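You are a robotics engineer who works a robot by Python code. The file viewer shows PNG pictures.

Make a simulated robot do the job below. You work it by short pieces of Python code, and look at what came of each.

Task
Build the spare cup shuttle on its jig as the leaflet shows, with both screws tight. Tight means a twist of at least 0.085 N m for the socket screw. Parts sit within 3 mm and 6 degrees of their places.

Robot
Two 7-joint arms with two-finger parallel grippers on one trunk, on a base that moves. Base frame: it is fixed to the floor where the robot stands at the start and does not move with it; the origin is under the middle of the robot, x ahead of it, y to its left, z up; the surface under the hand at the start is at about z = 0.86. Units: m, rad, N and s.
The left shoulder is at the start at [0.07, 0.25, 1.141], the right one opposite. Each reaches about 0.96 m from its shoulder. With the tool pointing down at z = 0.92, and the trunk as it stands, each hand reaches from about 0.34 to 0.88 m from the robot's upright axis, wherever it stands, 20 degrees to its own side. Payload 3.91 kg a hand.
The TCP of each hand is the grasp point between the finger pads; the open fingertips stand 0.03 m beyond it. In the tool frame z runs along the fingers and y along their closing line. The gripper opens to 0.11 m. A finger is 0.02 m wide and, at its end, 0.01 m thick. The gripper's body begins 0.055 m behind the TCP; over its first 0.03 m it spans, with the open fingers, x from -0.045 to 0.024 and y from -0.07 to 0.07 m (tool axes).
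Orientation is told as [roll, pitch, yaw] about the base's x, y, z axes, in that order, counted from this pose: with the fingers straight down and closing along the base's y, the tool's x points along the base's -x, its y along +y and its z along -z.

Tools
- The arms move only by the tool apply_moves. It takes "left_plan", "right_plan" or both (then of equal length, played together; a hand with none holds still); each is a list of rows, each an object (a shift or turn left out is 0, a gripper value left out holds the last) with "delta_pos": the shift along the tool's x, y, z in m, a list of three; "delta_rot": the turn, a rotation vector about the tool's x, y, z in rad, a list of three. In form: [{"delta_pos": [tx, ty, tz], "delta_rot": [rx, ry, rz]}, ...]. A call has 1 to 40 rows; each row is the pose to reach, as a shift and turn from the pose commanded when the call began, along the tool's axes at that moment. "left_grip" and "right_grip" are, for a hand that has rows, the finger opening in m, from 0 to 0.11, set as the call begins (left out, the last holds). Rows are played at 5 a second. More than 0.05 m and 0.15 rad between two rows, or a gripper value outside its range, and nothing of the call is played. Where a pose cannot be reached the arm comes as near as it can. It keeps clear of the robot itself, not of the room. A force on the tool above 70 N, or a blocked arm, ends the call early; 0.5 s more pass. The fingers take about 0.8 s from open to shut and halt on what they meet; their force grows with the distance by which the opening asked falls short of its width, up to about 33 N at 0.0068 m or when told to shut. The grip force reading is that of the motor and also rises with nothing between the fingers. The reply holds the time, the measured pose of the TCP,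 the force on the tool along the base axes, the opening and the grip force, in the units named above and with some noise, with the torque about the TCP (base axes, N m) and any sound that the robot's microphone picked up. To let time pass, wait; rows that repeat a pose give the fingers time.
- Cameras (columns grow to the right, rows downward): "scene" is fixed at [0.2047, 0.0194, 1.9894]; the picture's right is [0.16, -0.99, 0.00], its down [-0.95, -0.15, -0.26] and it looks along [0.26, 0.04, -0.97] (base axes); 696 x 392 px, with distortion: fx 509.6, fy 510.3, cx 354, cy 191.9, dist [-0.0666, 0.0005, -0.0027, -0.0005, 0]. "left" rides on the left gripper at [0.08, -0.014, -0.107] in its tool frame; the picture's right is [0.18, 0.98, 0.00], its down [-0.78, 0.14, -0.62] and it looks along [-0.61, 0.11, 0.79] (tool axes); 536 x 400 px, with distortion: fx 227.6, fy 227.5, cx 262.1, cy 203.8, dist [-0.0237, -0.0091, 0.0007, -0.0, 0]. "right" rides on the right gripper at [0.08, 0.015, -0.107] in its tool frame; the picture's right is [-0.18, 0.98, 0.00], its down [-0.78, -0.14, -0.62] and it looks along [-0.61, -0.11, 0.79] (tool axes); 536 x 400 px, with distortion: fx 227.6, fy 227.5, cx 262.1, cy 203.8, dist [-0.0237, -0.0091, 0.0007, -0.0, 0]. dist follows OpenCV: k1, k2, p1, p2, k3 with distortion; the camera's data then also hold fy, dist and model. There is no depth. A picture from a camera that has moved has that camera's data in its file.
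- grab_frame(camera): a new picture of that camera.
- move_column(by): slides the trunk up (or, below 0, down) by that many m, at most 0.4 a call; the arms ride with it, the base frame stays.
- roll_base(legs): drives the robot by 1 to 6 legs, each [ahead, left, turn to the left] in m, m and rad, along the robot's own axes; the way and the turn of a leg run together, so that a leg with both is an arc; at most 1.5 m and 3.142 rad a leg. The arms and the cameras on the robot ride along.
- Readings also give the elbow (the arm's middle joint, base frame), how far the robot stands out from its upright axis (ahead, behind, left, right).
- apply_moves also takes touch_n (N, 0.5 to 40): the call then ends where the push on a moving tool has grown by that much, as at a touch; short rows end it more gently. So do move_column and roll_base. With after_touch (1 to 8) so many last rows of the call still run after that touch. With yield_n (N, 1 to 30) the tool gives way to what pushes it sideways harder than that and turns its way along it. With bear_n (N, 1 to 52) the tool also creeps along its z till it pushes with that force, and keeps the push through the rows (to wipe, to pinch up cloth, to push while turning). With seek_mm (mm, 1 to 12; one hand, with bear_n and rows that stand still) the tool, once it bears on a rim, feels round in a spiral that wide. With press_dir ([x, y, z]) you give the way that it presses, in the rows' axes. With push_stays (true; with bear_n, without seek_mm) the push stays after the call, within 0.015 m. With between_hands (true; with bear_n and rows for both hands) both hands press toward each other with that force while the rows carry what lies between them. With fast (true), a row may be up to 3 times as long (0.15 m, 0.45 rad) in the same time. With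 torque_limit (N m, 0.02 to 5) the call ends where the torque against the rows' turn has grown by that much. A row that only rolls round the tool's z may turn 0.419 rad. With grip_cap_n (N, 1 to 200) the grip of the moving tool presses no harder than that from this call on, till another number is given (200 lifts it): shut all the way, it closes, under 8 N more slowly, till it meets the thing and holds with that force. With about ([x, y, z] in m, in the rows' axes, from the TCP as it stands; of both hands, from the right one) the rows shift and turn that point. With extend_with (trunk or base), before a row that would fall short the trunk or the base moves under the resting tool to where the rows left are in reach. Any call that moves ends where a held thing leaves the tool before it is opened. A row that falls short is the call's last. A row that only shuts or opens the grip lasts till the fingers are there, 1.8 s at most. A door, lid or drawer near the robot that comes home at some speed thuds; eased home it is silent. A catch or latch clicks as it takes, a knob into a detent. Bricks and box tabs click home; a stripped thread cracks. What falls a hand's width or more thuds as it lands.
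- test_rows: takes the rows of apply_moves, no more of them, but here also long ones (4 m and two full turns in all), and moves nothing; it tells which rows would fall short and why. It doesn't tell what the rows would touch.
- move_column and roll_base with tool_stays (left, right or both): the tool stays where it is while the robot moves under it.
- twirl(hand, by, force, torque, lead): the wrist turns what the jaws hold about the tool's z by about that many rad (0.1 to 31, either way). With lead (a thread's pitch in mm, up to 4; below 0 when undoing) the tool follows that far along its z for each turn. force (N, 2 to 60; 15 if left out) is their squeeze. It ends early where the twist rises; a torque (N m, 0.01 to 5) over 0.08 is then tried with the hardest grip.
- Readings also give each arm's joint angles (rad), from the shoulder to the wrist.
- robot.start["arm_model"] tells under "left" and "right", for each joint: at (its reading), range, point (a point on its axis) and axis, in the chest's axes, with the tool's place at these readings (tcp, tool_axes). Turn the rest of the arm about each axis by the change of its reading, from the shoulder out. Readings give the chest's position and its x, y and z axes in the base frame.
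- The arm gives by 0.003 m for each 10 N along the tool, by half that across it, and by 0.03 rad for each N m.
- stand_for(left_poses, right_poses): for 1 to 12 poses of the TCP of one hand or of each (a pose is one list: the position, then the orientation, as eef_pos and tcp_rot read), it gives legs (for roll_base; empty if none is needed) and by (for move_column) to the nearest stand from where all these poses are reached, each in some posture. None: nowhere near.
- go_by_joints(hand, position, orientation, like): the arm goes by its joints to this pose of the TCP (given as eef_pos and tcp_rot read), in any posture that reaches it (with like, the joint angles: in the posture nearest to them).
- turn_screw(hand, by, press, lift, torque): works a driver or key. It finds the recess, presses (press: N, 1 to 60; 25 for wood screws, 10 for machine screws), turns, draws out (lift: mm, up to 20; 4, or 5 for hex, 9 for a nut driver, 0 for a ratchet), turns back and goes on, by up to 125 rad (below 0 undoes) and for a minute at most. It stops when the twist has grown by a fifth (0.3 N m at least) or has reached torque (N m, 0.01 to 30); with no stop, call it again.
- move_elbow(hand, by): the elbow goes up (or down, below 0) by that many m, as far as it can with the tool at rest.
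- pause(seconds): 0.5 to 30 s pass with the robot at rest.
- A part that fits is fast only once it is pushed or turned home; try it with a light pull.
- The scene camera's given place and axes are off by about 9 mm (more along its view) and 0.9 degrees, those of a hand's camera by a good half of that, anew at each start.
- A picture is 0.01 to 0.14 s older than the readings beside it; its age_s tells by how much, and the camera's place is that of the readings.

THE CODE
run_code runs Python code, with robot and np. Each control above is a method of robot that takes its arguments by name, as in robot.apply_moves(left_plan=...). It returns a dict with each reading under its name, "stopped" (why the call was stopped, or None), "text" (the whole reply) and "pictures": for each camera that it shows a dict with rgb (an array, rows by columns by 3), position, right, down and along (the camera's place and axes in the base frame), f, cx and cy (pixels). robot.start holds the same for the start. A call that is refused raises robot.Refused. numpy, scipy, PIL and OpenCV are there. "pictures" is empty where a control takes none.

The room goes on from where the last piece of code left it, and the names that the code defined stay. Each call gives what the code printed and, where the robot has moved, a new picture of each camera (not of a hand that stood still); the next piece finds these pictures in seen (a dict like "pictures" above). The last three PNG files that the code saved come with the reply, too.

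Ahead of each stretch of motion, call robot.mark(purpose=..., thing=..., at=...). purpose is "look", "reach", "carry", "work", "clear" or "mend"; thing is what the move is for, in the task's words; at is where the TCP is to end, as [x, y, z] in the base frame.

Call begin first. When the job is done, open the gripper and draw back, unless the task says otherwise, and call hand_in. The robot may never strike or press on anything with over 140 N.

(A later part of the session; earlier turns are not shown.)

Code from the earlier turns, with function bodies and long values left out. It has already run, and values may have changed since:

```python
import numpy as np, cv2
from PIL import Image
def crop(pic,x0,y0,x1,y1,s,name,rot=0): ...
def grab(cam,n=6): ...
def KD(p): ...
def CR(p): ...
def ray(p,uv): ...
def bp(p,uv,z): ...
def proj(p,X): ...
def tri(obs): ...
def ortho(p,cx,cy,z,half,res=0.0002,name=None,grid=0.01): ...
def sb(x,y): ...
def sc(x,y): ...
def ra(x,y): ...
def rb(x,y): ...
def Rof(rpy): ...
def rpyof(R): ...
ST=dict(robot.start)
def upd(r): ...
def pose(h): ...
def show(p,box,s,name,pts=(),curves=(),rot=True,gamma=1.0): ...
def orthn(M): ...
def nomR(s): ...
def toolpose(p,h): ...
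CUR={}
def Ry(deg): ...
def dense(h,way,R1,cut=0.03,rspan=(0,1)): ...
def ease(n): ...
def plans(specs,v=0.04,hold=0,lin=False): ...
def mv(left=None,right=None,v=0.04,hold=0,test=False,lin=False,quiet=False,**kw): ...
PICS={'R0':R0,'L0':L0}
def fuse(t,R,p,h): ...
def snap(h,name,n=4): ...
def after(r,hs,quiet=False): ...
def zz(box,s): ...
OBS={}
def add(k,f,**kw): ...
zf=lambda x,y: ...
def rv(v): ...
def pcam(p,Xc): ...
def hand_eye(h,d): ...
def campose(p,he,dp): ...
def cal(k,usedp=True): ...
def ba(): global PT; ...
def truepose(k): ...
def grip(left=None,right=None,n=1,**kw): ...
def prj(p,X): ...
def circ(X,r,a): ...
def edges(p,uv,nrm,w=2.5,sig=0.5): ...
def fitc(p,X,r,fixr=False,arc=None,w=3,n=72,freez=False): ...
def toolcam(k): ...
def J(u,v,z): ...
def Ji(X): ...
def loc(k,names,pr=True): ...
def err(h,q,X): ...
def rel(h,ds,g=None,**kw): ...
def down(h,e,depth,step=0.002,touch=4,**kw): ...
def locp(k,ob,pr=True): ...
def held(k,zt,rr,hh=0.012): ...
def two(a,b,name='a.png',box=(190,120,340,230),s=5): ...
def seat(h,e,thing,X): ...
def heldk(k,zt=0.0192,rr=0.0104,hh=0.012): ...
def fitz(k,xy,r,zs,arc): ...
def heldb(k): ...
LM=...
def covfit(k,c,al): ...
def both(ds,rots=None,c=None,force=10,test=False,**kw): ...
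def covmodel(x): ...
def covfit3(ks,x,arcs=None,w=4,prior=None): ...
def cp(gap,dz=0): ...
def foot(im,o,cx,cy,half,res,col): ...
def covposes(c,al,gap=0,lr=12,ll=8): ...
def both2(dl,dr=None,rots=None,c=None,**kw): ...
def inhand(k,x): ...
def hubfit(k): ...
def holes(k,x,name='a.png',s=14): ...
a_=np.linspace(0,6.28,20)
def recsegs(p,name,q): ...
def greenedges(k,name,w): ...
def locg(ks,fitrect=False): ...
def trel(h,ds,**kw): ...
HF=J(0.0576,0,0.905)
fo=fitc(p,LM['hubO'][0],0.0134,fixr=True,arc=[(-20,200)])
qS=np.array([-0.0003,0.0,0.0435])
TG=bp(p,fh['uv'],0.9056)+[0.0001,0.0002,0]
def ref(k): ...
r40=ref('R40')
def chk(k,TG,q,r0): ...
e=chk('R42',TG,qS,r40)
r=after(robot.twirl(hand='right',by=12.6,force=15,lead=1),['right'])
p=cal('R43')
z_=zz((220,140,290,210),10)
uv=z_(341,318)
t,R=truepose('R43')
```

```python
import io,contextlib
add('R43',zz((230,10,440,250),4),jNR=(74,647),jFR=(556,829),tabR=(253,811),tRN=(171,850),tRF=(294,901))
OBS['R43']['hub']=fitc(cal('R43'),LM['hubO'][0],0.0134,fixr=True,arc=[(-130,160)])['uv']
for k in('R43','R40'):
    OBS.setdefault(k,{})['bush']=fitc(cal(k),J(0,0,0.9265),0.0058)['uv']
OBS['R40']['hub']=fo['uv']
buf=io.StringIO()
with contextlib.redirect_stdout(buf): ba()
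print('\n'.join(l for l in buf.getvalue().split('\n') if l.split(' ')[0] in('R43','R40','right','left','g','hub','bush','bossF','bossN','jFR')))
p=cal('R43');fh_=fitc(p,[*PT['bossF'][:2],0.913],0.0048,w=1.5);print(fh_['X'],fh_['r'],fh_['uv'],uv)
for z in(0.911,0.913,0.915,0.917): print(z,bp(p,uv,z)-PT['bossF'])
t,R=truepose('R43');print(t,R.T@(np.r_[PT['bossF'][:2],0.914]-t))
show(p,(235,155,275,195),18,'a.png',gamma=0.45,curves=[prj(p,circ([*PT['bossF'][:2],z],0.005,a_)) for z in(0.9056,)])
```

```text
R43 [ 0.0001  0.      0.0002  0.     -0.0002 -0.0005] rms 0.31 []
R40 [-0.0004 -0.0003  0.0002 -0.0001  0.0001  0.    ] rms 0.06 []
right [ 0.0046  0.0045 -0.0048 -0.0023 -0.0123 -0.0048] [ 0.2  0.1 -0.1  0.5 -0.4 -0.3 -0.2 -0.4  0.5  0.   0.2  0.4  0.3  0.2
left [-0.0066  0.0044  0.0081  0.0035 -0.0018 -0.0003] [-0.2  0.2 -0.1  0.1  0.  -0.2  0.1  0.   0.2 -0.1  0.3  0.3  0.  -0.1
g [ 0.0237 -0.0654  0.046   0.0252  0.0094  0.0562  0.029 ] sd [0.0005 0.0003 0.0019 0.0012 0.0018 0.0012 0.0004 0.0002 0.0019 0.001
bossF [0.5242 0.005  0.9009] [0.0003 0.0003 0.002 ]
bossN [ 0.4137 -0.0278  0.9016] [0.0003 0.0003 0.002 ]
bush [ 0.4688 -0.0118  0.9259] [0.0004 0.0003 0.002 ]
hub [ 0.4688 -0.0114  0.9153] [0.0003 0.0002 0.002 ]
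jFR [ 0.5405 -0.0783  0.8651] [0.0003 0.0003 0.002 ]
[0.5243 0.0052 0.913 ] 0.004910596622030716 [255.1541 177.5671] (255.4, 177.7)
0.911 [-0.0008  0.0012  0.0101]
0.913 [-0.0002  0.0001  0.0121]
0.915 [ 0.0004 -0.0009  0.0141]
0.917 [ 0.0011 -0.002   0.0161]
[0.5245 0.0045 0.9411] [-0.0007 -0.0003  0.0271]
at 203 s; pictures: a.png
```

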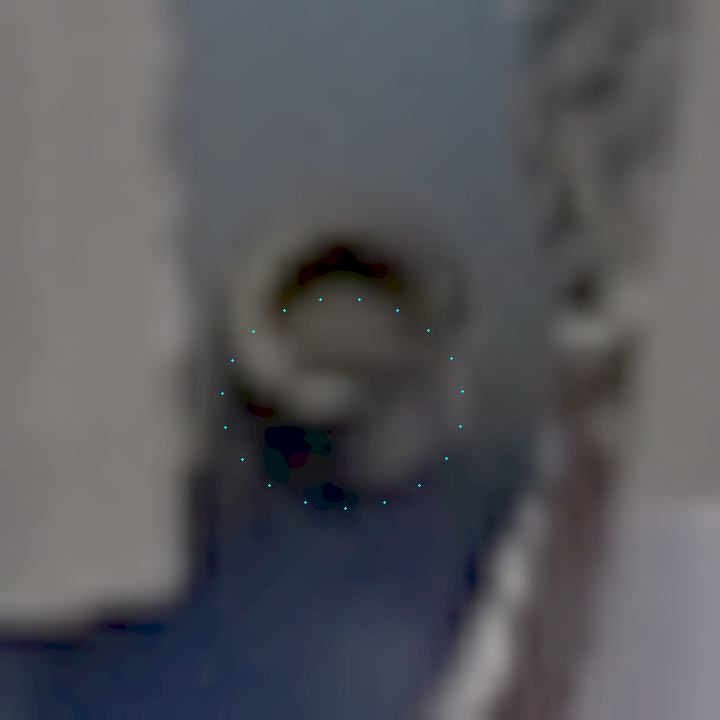

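```python
SC2=np.array([0.4449,-0.2476,0.8866]);Rs=Ry(-73)
robot.mark(purpose='reach',thing='socket screw',at=[0.445,-0.2475,0.91])
rel('right',[[0,0,0.005],[0,0,0.015]])
tr=CUR['right'][0]
mv(right=dict(way=[[*tr[:2],0.98],[*SC2[:2],0.975],[*SC2[:2],0.928]],R=Rs,g=0.026,rspan=(0,0.92)),v=0.04,hold=2)
snap('right','R44',6);locg(['R44']);p=cal('R44');f=fitc(p,SC2,0.005,fixr=True,arc=[(-163,17)]);print(f['X'],f['med'])
show(p,(220,130,290,200),10,'a.png',gamma=0.5,curves=[prj(p,circ(f['X'],0.005,a_))])
```

```text
right [0.5257, 0.0048, 0.9555] [0.005, 0.005, 2.32] F [-0.3, 0.2, -0.6] M [0.01, 0.01, 0.02] w 0.016 0.1 j [1.258, 0.557, -1.218, 1.957, -1.758, 1.841, 2.358]
right [0.4439, -0.2489, 0.928] [0.002, -0.001, -1.275] F [0.21, -0.13, -0.25] M [0.02, -0.05, 0.02] w 0.0258 0.0 j [1.204, 1.367, -1.297, 2.389, -1.689, 1.562, -0.646]
locg R44 [-0.0004 -0.0003  0.0004 -0.0002 -0.0001  0.0002] [0, 0, 54] [ 0.4435 -0.2491  0.9283]
[ 0.4441 -0.2469  0.8866] 0.37762357622086484
at 211 s; pictures: scene, right, a.png
```

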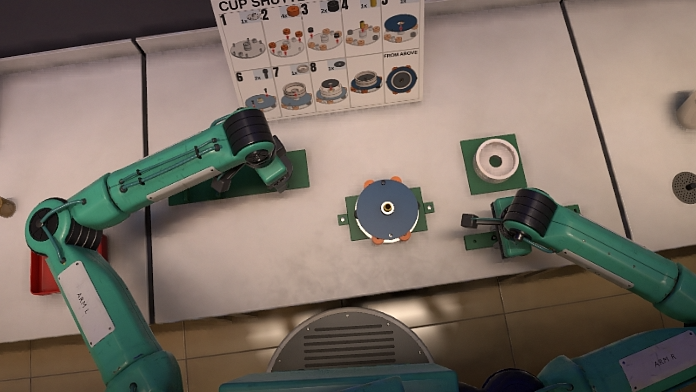

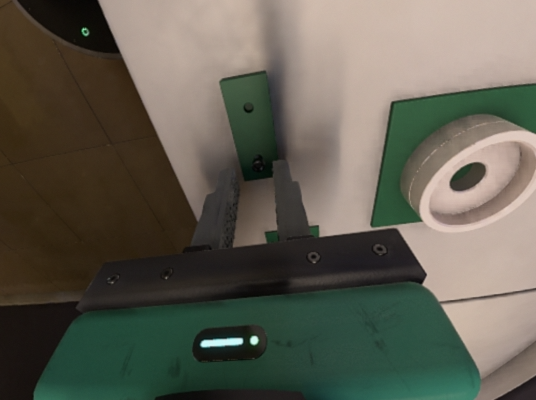

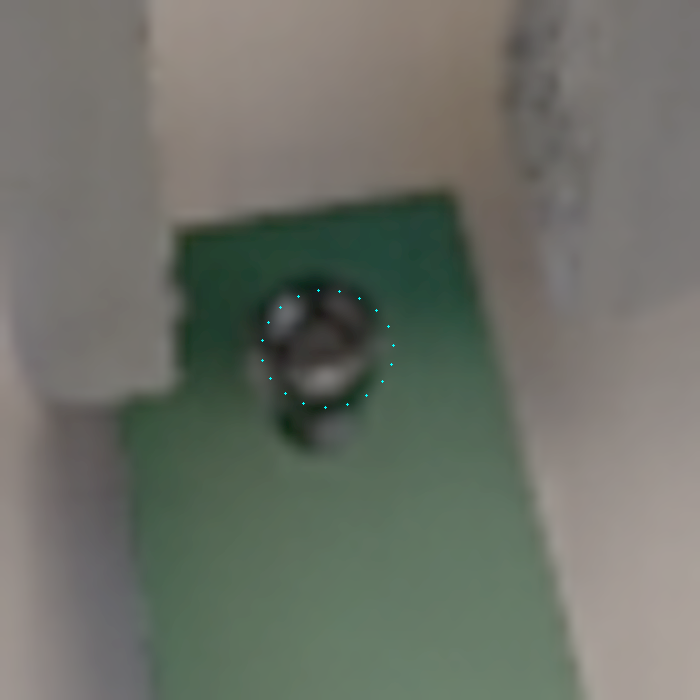

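```python
z_=zz((220,130,290,200),10);Q=bp(p,z_(316,332),0.8866);print(Q);CUR['right']=truepose('R44')
mv(right=dict(way=[[*Q[:2],0.92],[*Q[:2],0.9102]]),v=0.008,hold=2)
snap('right','R45',6);locg(['R45']);tc=toolcam('R45')
f=fitc(tc,[0,0,0.0236],0.005,fixr=True,arc=[(90,270)],w=2);print(f['X'],f['med'])
show(tc,(220,140,290,210),10,'a.png',gamma=0.5,curves=[prj(tc,circ([0,0,0.0236],0.005,a_))])
```

```text
[ 0.4451 -0.2482  0.8866]
right [0.4451, -0.2465, 0.9101] [0.002, -0.001, -1.275] F [0.07, 0.11, -0.24] M [0.01, -0.03, 0.01] w 0.0258 0.1 j [1.169, 1.354, -1.319, 2.375, -1.737, 1.531, -0.646]
locg R45 [ 0.0002 -0.0012 -0.0001 -0.      0.     -0.    ] [0, 0, 46] [ 0.4453 -0.2476  0.9101]
[-0.0001 -0.0008  0.0236] 0.18015568533147272
at 212 s; pictures: scene, right, a.png
```

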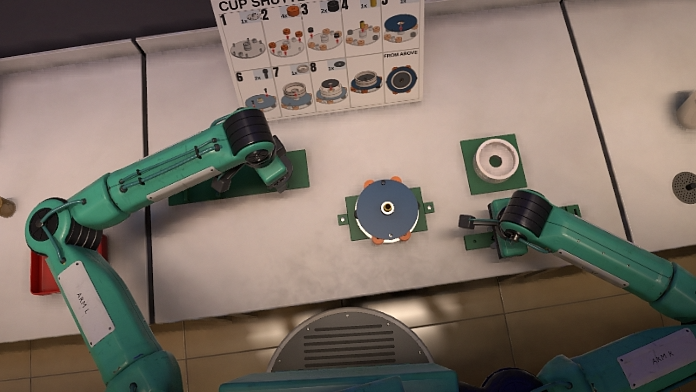

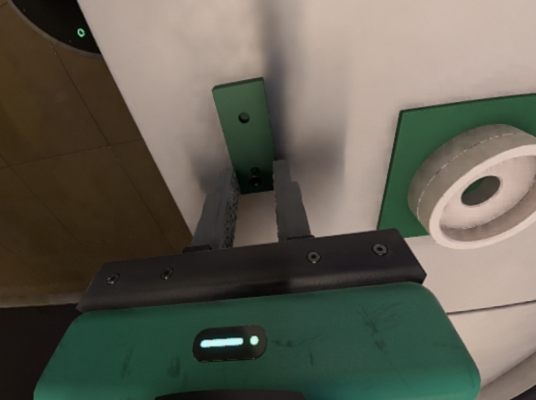

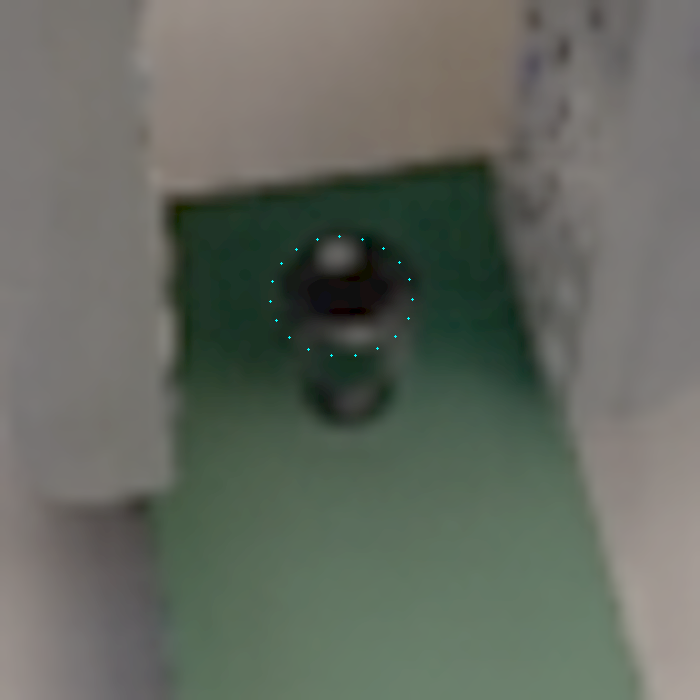

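```python
grip(right=0.0,grip_cap_n=18)
HN=J(-0.0576,0.0007,0.9056);tr=CUR['right'][0]
robot.mark(purpose='carry',thing='socket screw',at=[float(HN[0]),float(HN[1]),0.942])
rel('right',[[0,0,0.002],[0,0,0.006],[0,0,0.012],[0,0,0.018]])
Rs=Ry(-45)
mv(right=dict(way=[[*tr[:2],0.975],[*HN[:2],0.975],[*HN[:2],0.962]],R=Rs,cut=0.025),v=0.035,hold=2)
snap('right','R46',6);locg(['R46']);p=cal('R46')
fn=fitc(p,HN,0.0033,fixr=True);fb=fitc(p,PT['bush'],0.0058);print(Ji(fn['X']),fb['X'])
Image.fromarray(np.hstack([show(p,(220,130,290,200),11,None,gamma=0.6,curves=[prj(p,circ(fn['X'],0.0033,a_)),prj(toolcam('R46'),circ([0,0,0.0234],0.005,a_))]),
 show(p,(*(prj(p,HF)-17).astype(int),*((prj(p,HF)-17).astype(int)+35)),22,None,gamma=0.5,pts=prj(p,np.array([[*PT['bossF'][:2],z] for z in(0.9056,0.9116,0.9176)])))])).save('a.png')
```

```text
right [0.4452, -0.2467, 0.9103] [-0.001, 0.002, -1.273] F [-0.07, 0.02, -0.14] M [0.01, 0.01, -0.01] w 0.0088 20.9 j [1.169, 1.356, -1.318, 2.374, -1.731, 1.531, -0.649]
right [0.4461, -0.2464, 0.9274] [-0.001, 0.002, -1.273] F [0.2, -0.1, -0.3] M [0.0, -0.01, 0.0] w 0.0088 20.6 j [1.197, 1.356, -1.288, 2.379, -1.686, 1.566, -0.648]
right [0.414, -0.0278, 0.9631] [0.007, -0.001, -0.786] F [0.15, 0.1, -0.28] M [-0.03, 0.02, -0.01] w 0.0088 21.5 j [1.41, 0.66, -1.4, 2.3, -1.628, 1.707, -0.522]
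locg R46 [ 0.0003  0.0006 -0.0004  0.      0.      0.0001] [24, 0, 0] [ 0.4143 -0.0271  0.9628]
[-0.0574  0.0006] [ 0.47   -0.0122  0.9259]
at 217 s; pictures: scene, right, a.png
```

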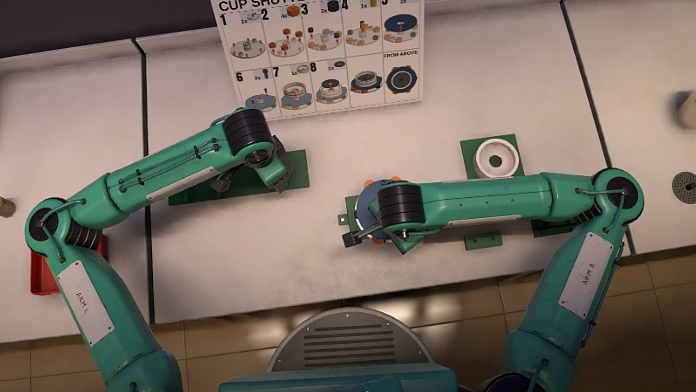

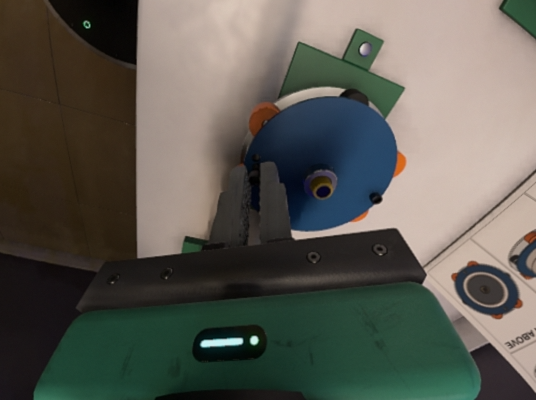

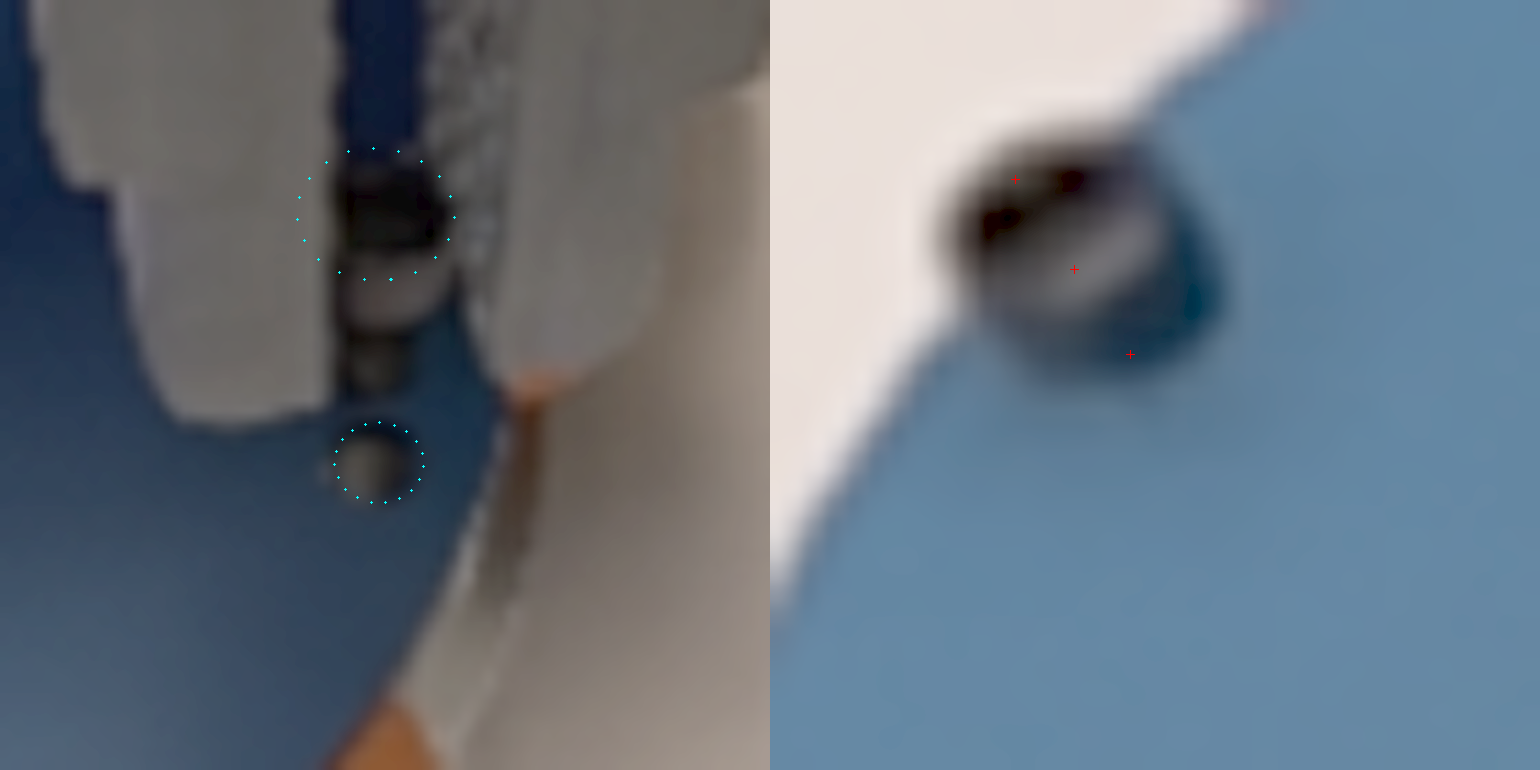

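```python
qS=np.array([-0.0002,-0.0001,0.0435]);TG=fn['X']+[0.0001,0.0,0];b0=fb['X']
CUR['right']=truepose('R46');e=err('right',qS,TG)
mv(right=dict(way=[CUR['right'][0]-e+[0,0,0.006],CUR['right'][0]-e+[0,0,0.003]]),v=0.006,hold=2)
def chk2(k):
    snap('right',k,6);locg([k]);p=cal(k);d=fitc(p,b0,0.0058)['X']-b0;print('bush shift',d)
    CUR['right']=truepose(k);e=err('right',qS,TG+d)
    show(p,(220,130,290,200),10,'a.png',gamma=0.6,curves=[prj(p,circ(TG+d,0.0033,a_))]);return e
e=chk2('R47')
r=down('right',e*0.85,0.014,step=0.001,touch=3)
e=chk2('R48')
```

```text
err mm [ 0.78  0.02 13.69]
right [0.4121, -0.0268, 0.9518] [0.007, -0.001, -0.786] F [-0.3, 0.32, -0.5] M [0.02, -0.01, -0.01] w 0.0088 21.1 j [1.389, 0.661, -1.417, 2.304, -1.66, 1.695, -0.522]
locg R47 [ 0.0008  0.     -0.0005 -0.0001  0.      0.0001] [23, 0, 0] [ 0.4129 -0.0267  0.9514]
bush shift [ 0.     -0.0002  0.    ]
err mm [-0.63  0.57  2.3 ]
right [0.4134, -0.0266, 0.9411] [0.007, -0.001, -0.786] F [-0.3, -0.4, -0.3] M [0.0, -0.04, 0.0] w 0.0088 20.9 j [1.37, 0.667, -1.431, 2.304, -1.689, 1.684, -0.529]
STOP: stopped in row 15 (right hand): the force on the tool changed by as much as was asked; the commanded pose now lies on the row's line, as far along as the tool got {'stopped in row 15 (right hand)': "the force on the tool changed by as much as was asked; the commanded pose now lies on the row's line, as far along as the tool got"}
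locg R48 [-0.0002 -0.0015 -0.0005 -0.0002  0.0001  0.0001] [25, 0, 0] [ 0.4132 -0.0281  0.9406]
bush shift [-0.0004 -0.0005  0.    ]
err mm [ 0.02 -0.51 -8.47]
at 222 s; pictures: scene, right, a.png
```

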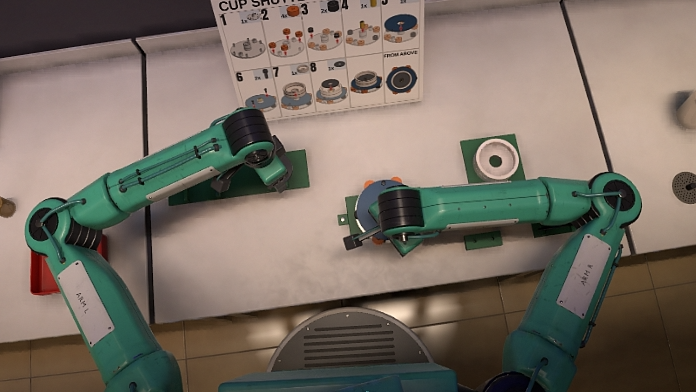

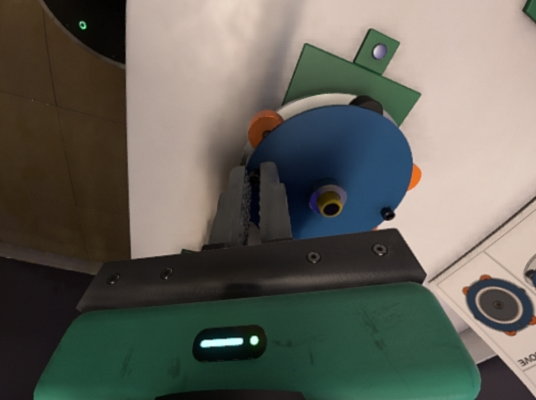

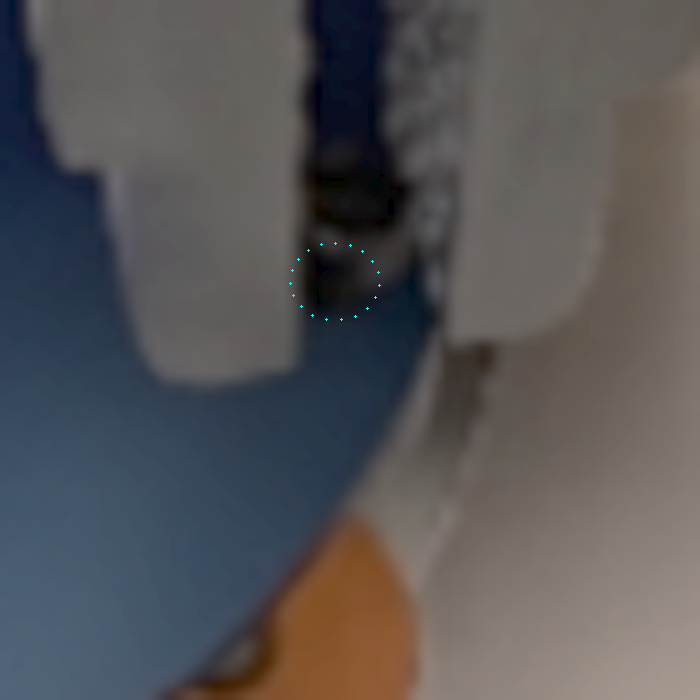

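```python
robot.mark(purpose='work',thing='socket screw',at=[float(HN[0]),float(HN[1]),0.936])
r=after(robot.twirl(hand='right',by=12.6,force=15,lead=1.25),['right']);print(r['time_s'],r['right_elbow'])
def heads(k,name='a.png'):
    locg([k]);p=cal(k);print('bush',fitc(p,PT['bush'],0.0058)['X']-PT['bush']);ims=[]
    for n in('bossN','bossF'):
        c=(prj(p,[*PT[n][:2],0.911])-17).astype(int)
        if c.min()<0 or c[0]>500: continue
        ims.append(show(p,(*c,*(c+35)),18,None,gamma=0.5,pts=prj(p,np.array([[*PT[n][:2],z] for z in(0.905,0.911,0.917)]))))
    Image.fromarray(np.hstack(ims)).save(name)
    t,R=truepose(k);CUR['right']=(t,R);print('axes in tool',[(R.T@(np.r_[PT[n][:2],0.912]-t)) for n in('bossN','bossF')])
snap('right','R49',6);heads('R49');heads('R48','b.png')
```

```text
right [0.4141, -0.0287, 0.9402] [0.003, -0.007, -0.835] F [-0.06, 0.15, -0.58] M [0.01, 0.0, -0.01] w 0.0161 0.0 j [1.253, 0.644, -1.309, 2.299, -1.726, 1.791, -0.496]
STOP: None {'fingers rolled': 12.601, 'strokes': 6}
250.6 [0.4744, -0.3809, 1.0545]
locg R49 [ 0.0004  0.0004 -0.0004 -0.      0.      0.0002] [24, 0, 0] [ 0.4144 -0.0281  0.9399]
bush [ 0.0012 -0.0003  0.    ]
axes in tool [array([ 0.0009, -0.0004,  0.0278]), array([-0.0489,  0.1036,  0.0284])]
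locg R48 [-0.0002 -0.0015 -0.0005 -0.0002  0.0001  0.0001] [25, 0, 0] [ 0.4132 -0.0281  0.9407]
bush [ 0.0008 -0.0009  0.    ]
axes in tool [array([-0.0001,  0.0004,  0.0287]), array([-0.055 ,  0.1018,  0.0294])]
at 251 s; pictures: scene, right, a.png, b.png
```

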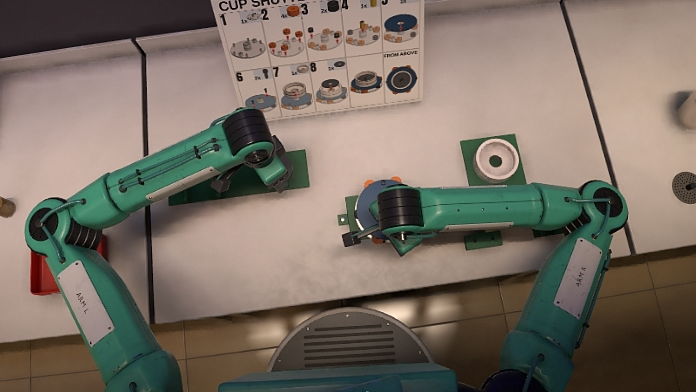

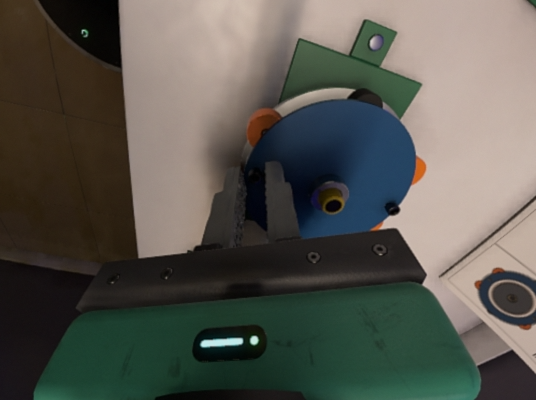

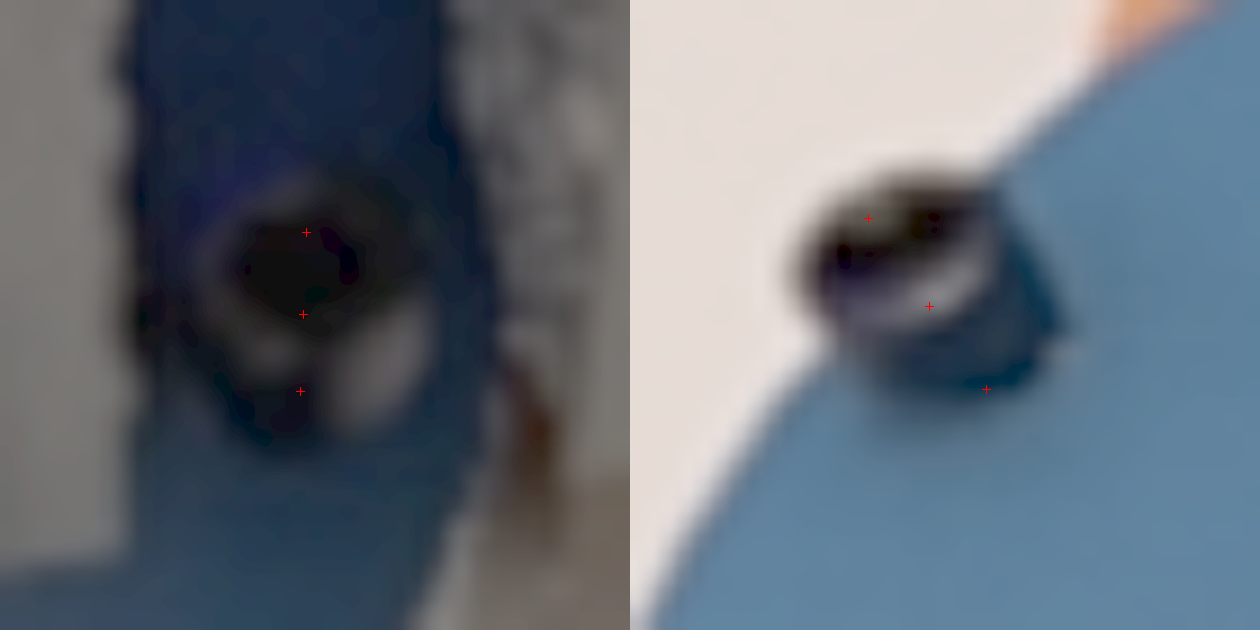

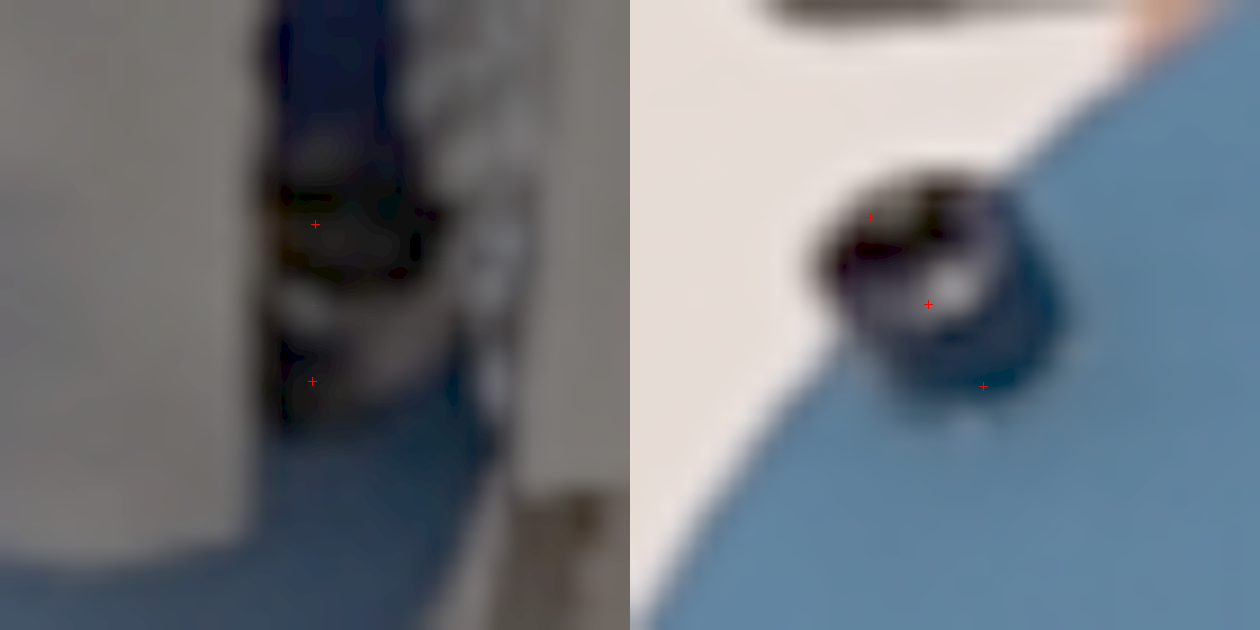

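```python
trel('right',[[0.0005,-0.0002,0.001]],grip_cap_n=200)
r=after(robot.twirl(hand='right',by=28,force=15,lead=1,torque=0.15),['right']);print(r['text'][-420:])
snap('right','R50',6);heads('R50')
```

```text
right [0.414, -0.0275, 0.9392] [0.001, -0.007, -0.834] F [-0.4, 0.8, -0.8] M [0.01, -0.03, -0.02] w 0.0161 0.1 j [1.279, 0.649, -1.34, 2.299, -1.719, 1.766, -0.49]
right [0.4138, -0.0275, 0.9351] [0.011, 0.002, -1.969] F [-0.03, -0.18, -0.2] M [0.0, 0.02, -0.02] w 0.0167 0.0 j [1.157, 0.62, -1.22, 2.299, -1.773, 1.869, 0.625]
STOP: it turns too hard, or the strokes slip, at about 0.11 N m {'fingers rolled': 19.757, 'strokes': 9}
73, 1.869, 0.625]
right_elbow: [0.4704, -0.3779, 1.0282]
trunk travel left (down, up): [-0.589, 0.351]
robot x, y, heading: [0.0001, 0.0003, 0.209]
stands out: [0.597, 0.29, 0.549, 0.545]
chest position: [0.0039, 0.0002, 1.1541]
chest axes: [[0.9782, 0.2074, -0.0038], [-0.2075, 0.9782, -0.0001], [0.0037, 0.0009, 1.0]]
fingers rolled: 19.757
strokes: 9
stopped: it turns too hard, or the strokes slip, at about 0.11 N m
locg R50 [ 0.0002 -0.0002  0.001  -0.0003 -0.0003 -0.0001] [1, 10, 47] [ 0.4139 -0.0274  0.9363]
bush [ 0.0005 -0.0006  0.    ]
axes in tool [array([-0.0005, -0.0003,  0.0243]), array([0.0727, 0.0889, 0.0253])]
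at 298 s; pictures: scene, right, a.png
```

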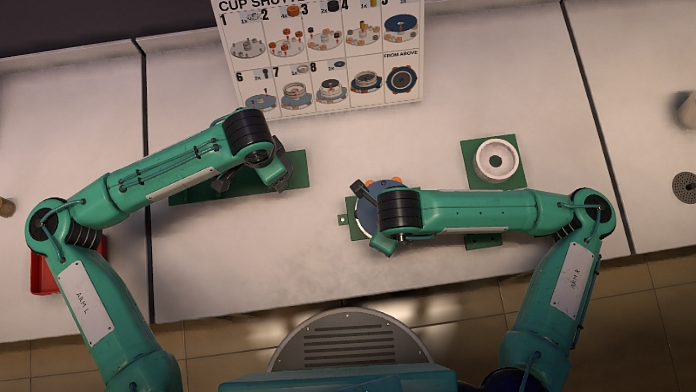

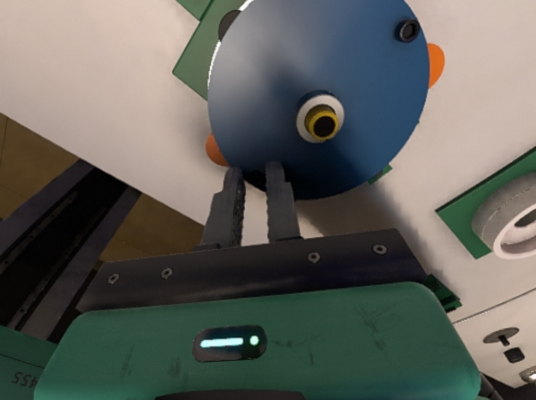

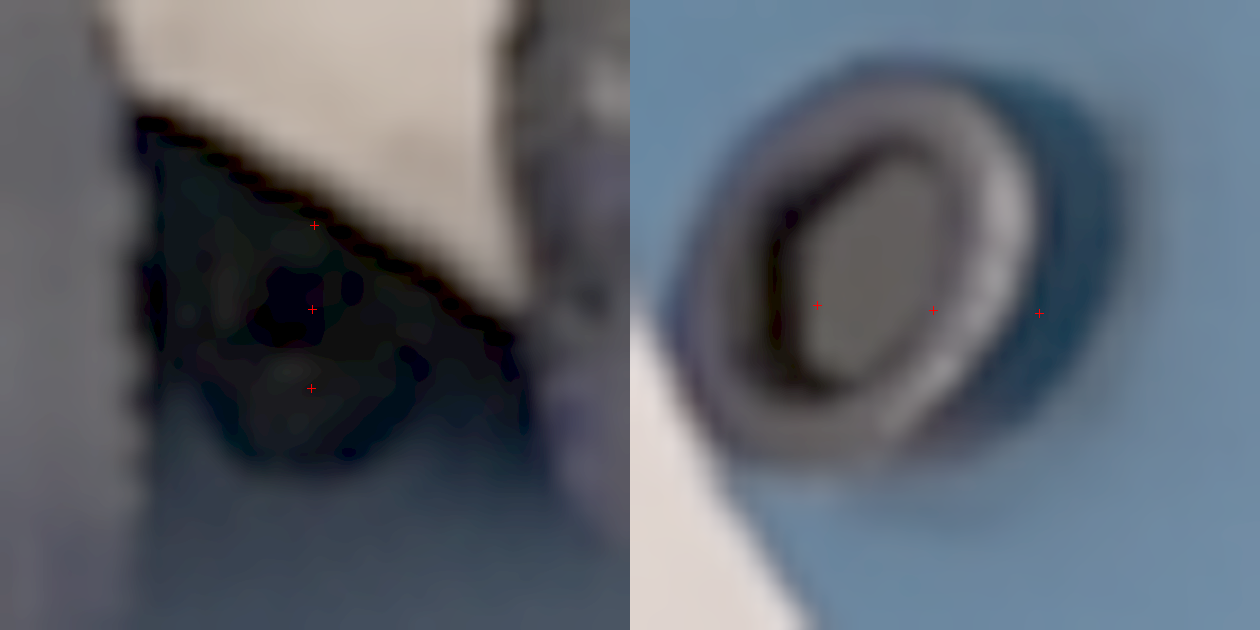

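```python
def mz(n=8):
    M=[];F=[]
    for i in range(n):
        r=upd(robot.pause(seconds=0.5));M.append(r['right_moment'][2]);F.append(r['right_mean force'])
    print('Mz',M,'mean %.3f'%np.mean(M),'F',np.mean(F,0),r['right_tcp_rot'])
def twist(a,n=8,**kw):
    rows=[{'delta_pos':[0,0,0],'delta_rot':[0,0,float(a*(i+1)/n)]} for i in range(n)]
    return after(robot.apply_moves(right_plan=rows,**kw),['right'])
grip(right=0.0,grip_cap_n=200)
twist(0.4,8,torque_limit=0.22);mz()
```

```text
right [0.4139, -0.0275, 0.9351] [0.011, 0.0, -1.969] F [0.19, -0.29, 1.36] M [0.0, 0.01, 0.03] w 0.0088 33.1 j [1.157, 0.62, -1.22, 2.299, -1.773, 1.869, 0.625]
right [0.4141, -0.0275, 0.935] [0.012, 0.008, -2.369] F [-0.1, -0.3, -1.1] M [0.03, 0.01, 0.03] w 0.0088 32.8 j [1.304, 0.651, -1.375, 2.3, -1.726, 1.742, 1.051]
Mz [-0.01, 0.0, -0.02, -0.02, -0.03, -0.04, -0.01, -0.01] mean -0.018 F [ 0.1087 -0.0287 -0.095 ] [0.012, 0.005, -2.372]
at 305 s; pictures: scene, right
```

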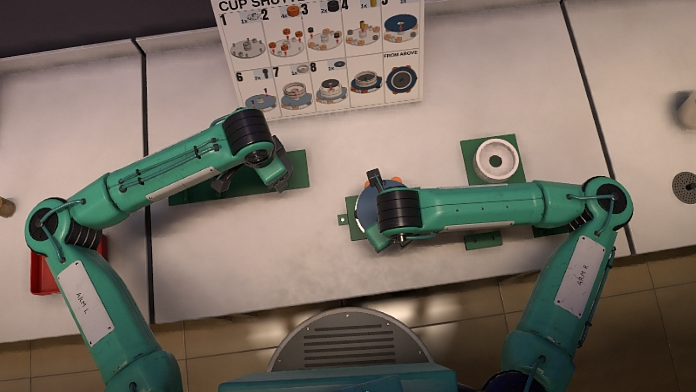

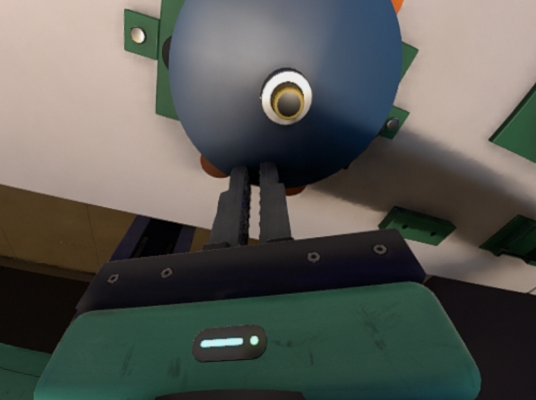

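```python
r=twist(0.6,6,torque_limit=0.13);print(r['text'][-300:])
```

```text
right [0.4139, -0.0278, 0.935] [0.009, 0.013, -2.968] F [1.6, -2.4, 2.9] M [-0.06, -0.02, 0.16] w 0.0088 33.5 j [1.269, 0.644, -1.34, 2.3, -1.738, 1.773, 1.644]
 about the tool's z of: [1.396, -4.538]
trunk travel left (down, up): [-0.589, 0.351]
robot x, y, heading: [0.0001, 0.0003, 0.209]
stands out: [0.597, 0.29, 0.548, 0.55]
chest position: [0.004, -0.0003, 1.1546]
chest axes: [[0.9783, 0.2073, -0.0038], [-0.2073, 0.9783, 0.0003], [0.0038, 0.0005, 1.0]]
at 308 s; pictures: scene, right
```

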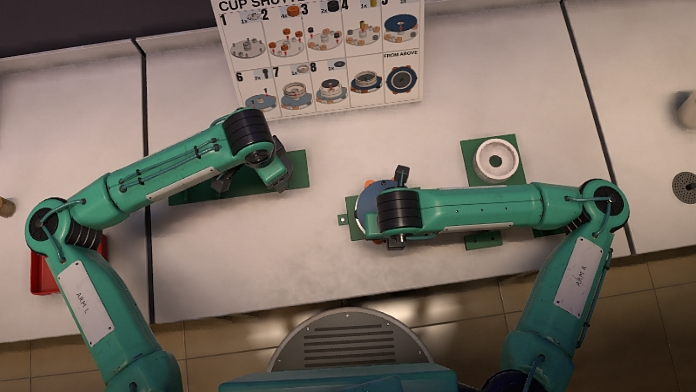

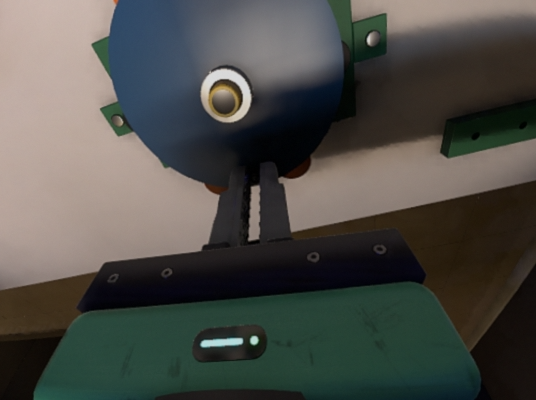

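```python
mz(6)
```

```text
Mz [0.08, 0.06, 0.06, 0.04, 0.06, 0.02] mean 0.053 F [ 1.0117 -2.8133  2.655 ] [0.009, 0.013, -2.971]
at 311 s; pictures: scene
```

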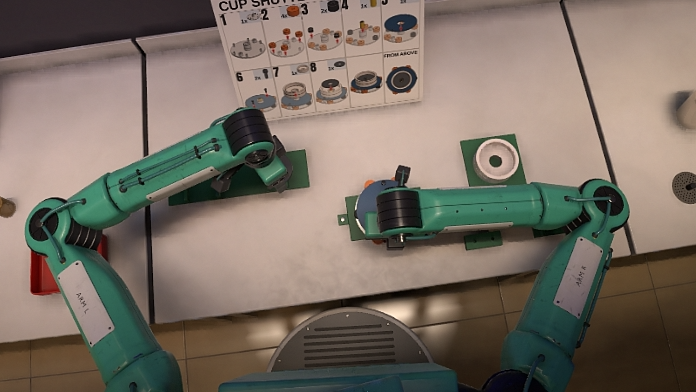

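```python
rel('right',[[0.0003,-0.0008,0.0015]]*3)
for i in range(4): r=twist(0.15,2,torque_limit=0.3)
```

```text
right [0.4139, -0.0279, 0.9368] [0.006, 0.012, -2.968] F [-0.38, 1.73, -3.0] M [-0.01, 0.04, 0.06] w 0.0088 33.6 j [1.269, 0.649, -1.339, 2.302, -1.735, 1.77, 1.642]
right [0.4128, -0.0273, 0.9372] [0.005, 0.011, -3.119] F [0.7, -0.4, -3.4] M [-0.05, 0.02, 0.09] w 0.0088 33.1 j [1.3, 0.653, -1.367, 2.3, -1.719, 1.747, 1.799]
right [0.4135, -0.0274, 0.9377] [0.0, 0.014, 3.01] F [-1.0, 2.7, -1.9] M [0.08, 0.04, 0.08] w 0.0088 33.3 j [1.292, 0.654, -1.356, 2.304, -1.726, 1.752, 1.951]
right [0.4137, -0.0277, 0.9368] [0.001, 0.009, 2.86] F [-0.7, -0.1, -2.0] M [0.02, 0.03, 0.02] w 0.0088 32.8 j [1.281, 0.653, -1.349, 2.3, -1.728, 1.761, 2.098]
right [0.4132, -0.0276, 0.9369] [0.0, 0.014, 2.708] F [1.3, 0.2, -3.4] M [-0.03, 0.02, 0.02] w 0.0085 33.0 j [1.274, 0.649, -1.34, 2.302, -1.731, 1.77, 2.251]
at 314 s; pictures: scene, right
```

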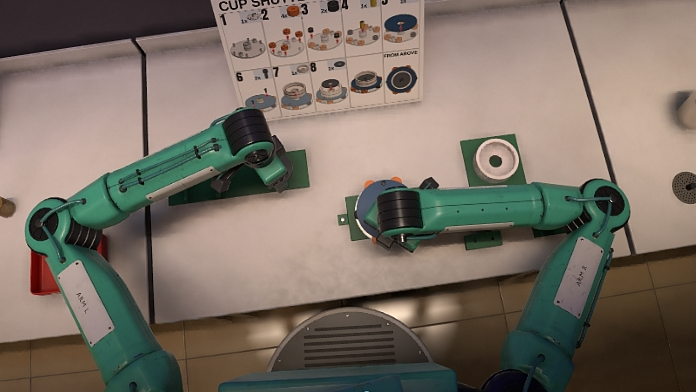

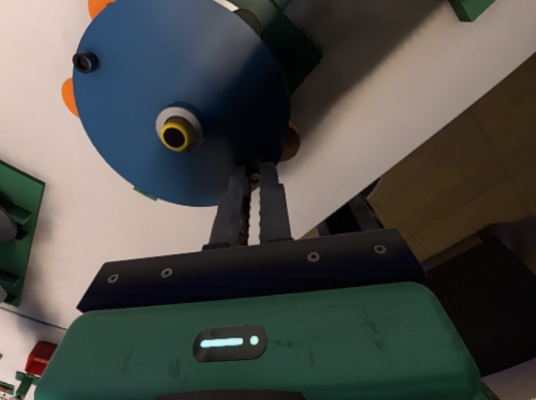

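```python
grip(right=0.017)
snap('right','R51',8)
twist(-2.6,8)
snap('right','R52',8)
def headview(k,n,z=0.911,half=0.009):
    p=cal(k);im=ortho(dict(p,rgb=p['f32'].astype(np.float32)),*PT[n][:2],z,half,res=half/250,grid=0);im=np.clip(im,0,255);lo,hi=np.percentile(im[110:390,110:390],[0.5,99.5])
    return (255*np.clip((im-lo)/(hi-lo),0,1)**0.7).astype(np.uint8)
heads('R51','b.png');heads('R52','b.png')
Image.fromarray(np.hstack([headview(k,'bossN') for k in('R50','R51','R52')])).save('a.png')
```

```text
right [0.4136, -0.0283, 0.9366] [0.0, 0.012, 2.71] F [0.12, 0.07, -0.6] M [-0.03, -0.02, 0.05] w 0.0163 0.1 j [1.274, 0.648, -1.34, 2.302, -1.73, 1.772, 2.251]
right [0.4139, -0.0284, 0.937] [0.013, -0.008, -0.972] F [0.0, -0.9, -0.8] M [0.0, -0.03, -0.01] w 0.0163 0.0 j [1.386, 0.667, -1.45, 2.306, -1.695, 1.676, -0.339]
locg R51 [ 0.0001 -0.0006 -0.0005 -0.0001 -0.     -0.    ] [1, 0, 0] [ 0.4136 -0.0289  0.9363]
bush [ 0.0005 -0.001   0.    ]
axes in tool [array([-0.0007, -0.001 ,  0.0243]), array([ 0.0859, -0.0771,  0.0253])]
locg R52 [ 0.0004  0.0002  0.0002  0.0001 -0.0001 -0.    ] [25, 0, 0] [ 0.4142 -0.0281  0.9373]
bush [ 0.0006 -0.0004  0.    ]
axes in tool [array([ 0.0007, -0.0006,  0.0253]), array([-0.0344,  0.1092,  0.027 ])]
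at 317 s; pictures: scene, right, b.png, a.png
```

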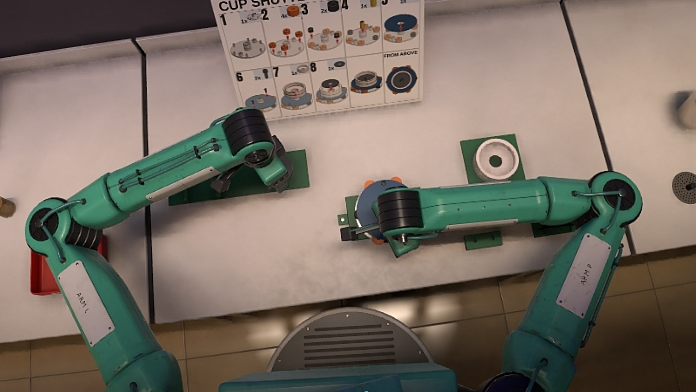

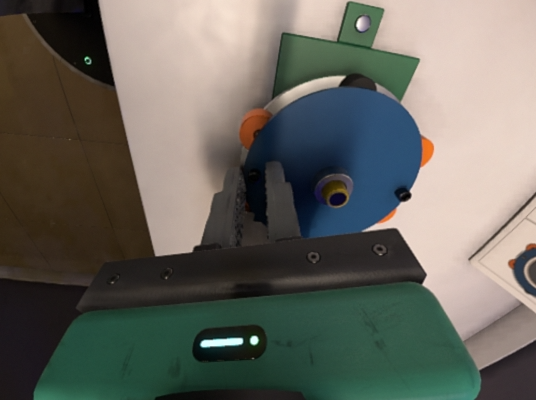

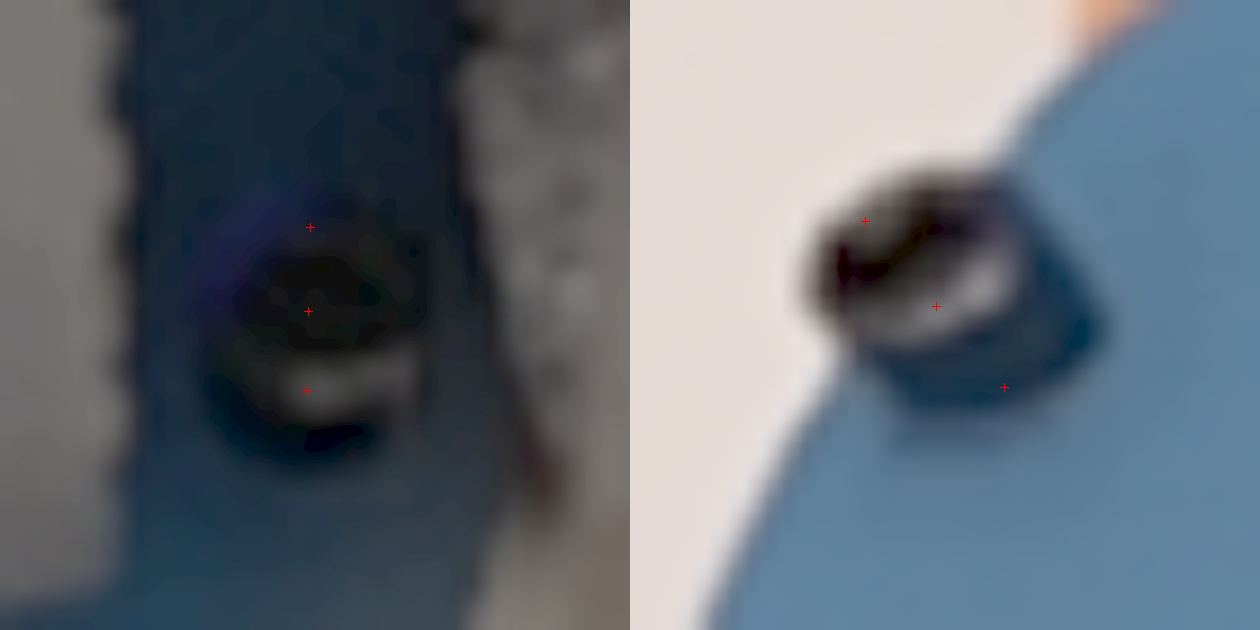

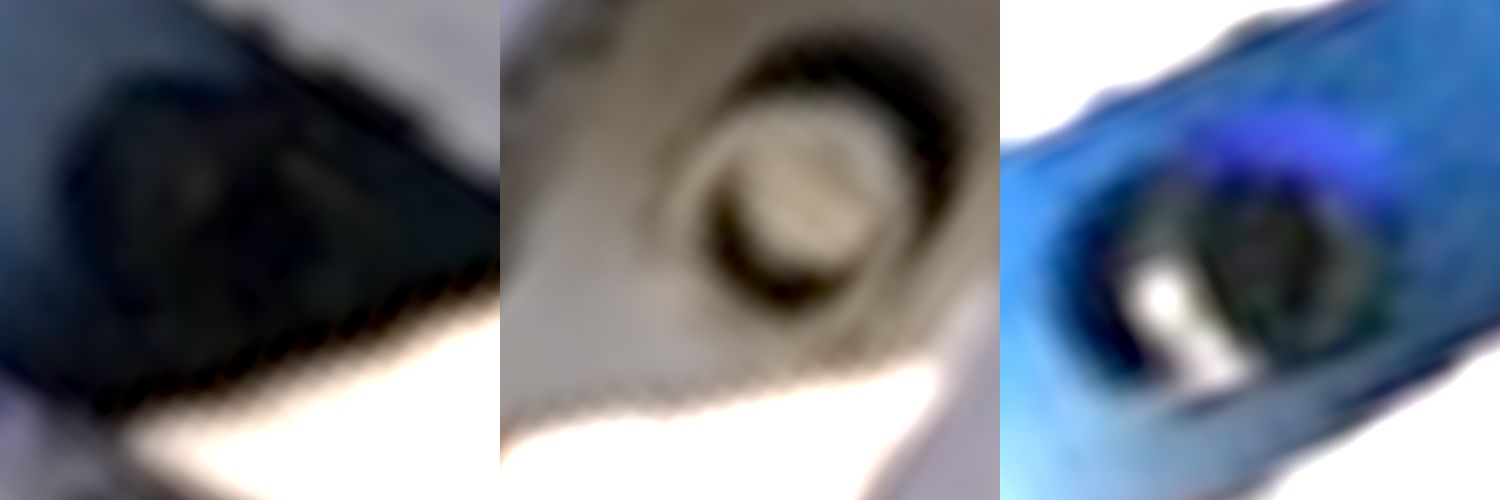

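```python
trel('right',[[0.0005,-0.0005,0.0007]])
grip(right=0.0,grip_cap_n=200,n=2)
for lim in(0.10,0.125,0.15):
    if ST['right_joint angles'][6]>1.7: break
    y0=ST['right_tcp_rot'][2];r=twist(0.9,3,torque_limit=lim);print('limit',lim,'stopped' if r['stopped'] else 'no stop','turned',y0-ST['right_tcp_rot'][2])
    if not r['stopped']: break
```

```text
right [0.4147, -0.0268, 0.9368] [0.014, -0.008, -0.968] F [-0.2, 0.1, -0.8] M [-0.01, -0.02, 0.02] w 0.0163 0.0 j [1.384, 0.665, -1.452, 2.304, -1.696, 1.676, -0.339]
right [0.4145, -0.0283, 0.9364] [0.012, -0.008, -0.968] F [-0.03, -0.09, 0.0] M [-0.01, -0.03, 0.04] w 0.0086 33.0 j [1.382, 0.665, -1.452, 2.304, -1.696, 1.676, -0.34]
right [0.4142, -0.0279, 0.9365] [0.01, -0.001, -1.753] F [0.6, -0.3, -0.6] M [0.0, 0.03, -0.02] w 0.0085 33.0 j [1.354, 0.66, -1.426, 2.3, -1.705, 1.698, 0.436]
STOP: stopped in row 3 (right hand): the torque grew by the amount asked; the commanded pose is now the measured one {'stopped in row 3 (right hand)': 'the torque grew by the amount asked; the commanded pose is now the measured one'}
limit 0.1 stopped turned 0.7849999999999999
right [0.4141, -0.0281, 0.9366] [0.009, -0.003, -1.929] F [-0.8, 0.1, -0.2] M [-0.07, 0.03, 0.0] w 0.0084 33.0 j [1.34, 0.658, -1.412, 2.299, -1.705, 1.712, 0.613]
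STOP: stopped in row 2 (right hand): the torque grew by the amount asked; the commanded pose is now the measured one {'stopped in row 2 (right hand)': 'the torque grew by the amount asked; the commanded pose is now the measured one'}
limit 0.125 stopped turned 0.17600000000000016
right [0.4143, -0.0279, 0.9367] [0.006, 0.001, -2.825] F [0.3, -0.1, 0.6] M [0.03, -0.02, 0.1] w 0.0082 33.2 j [1.314, 0.654, -1.381, 2.297, -1.709, 1.735, 1.504]
limit 0.15 no stop turned 0.8960000000000001
at 322 s; pictures: scene, right
```

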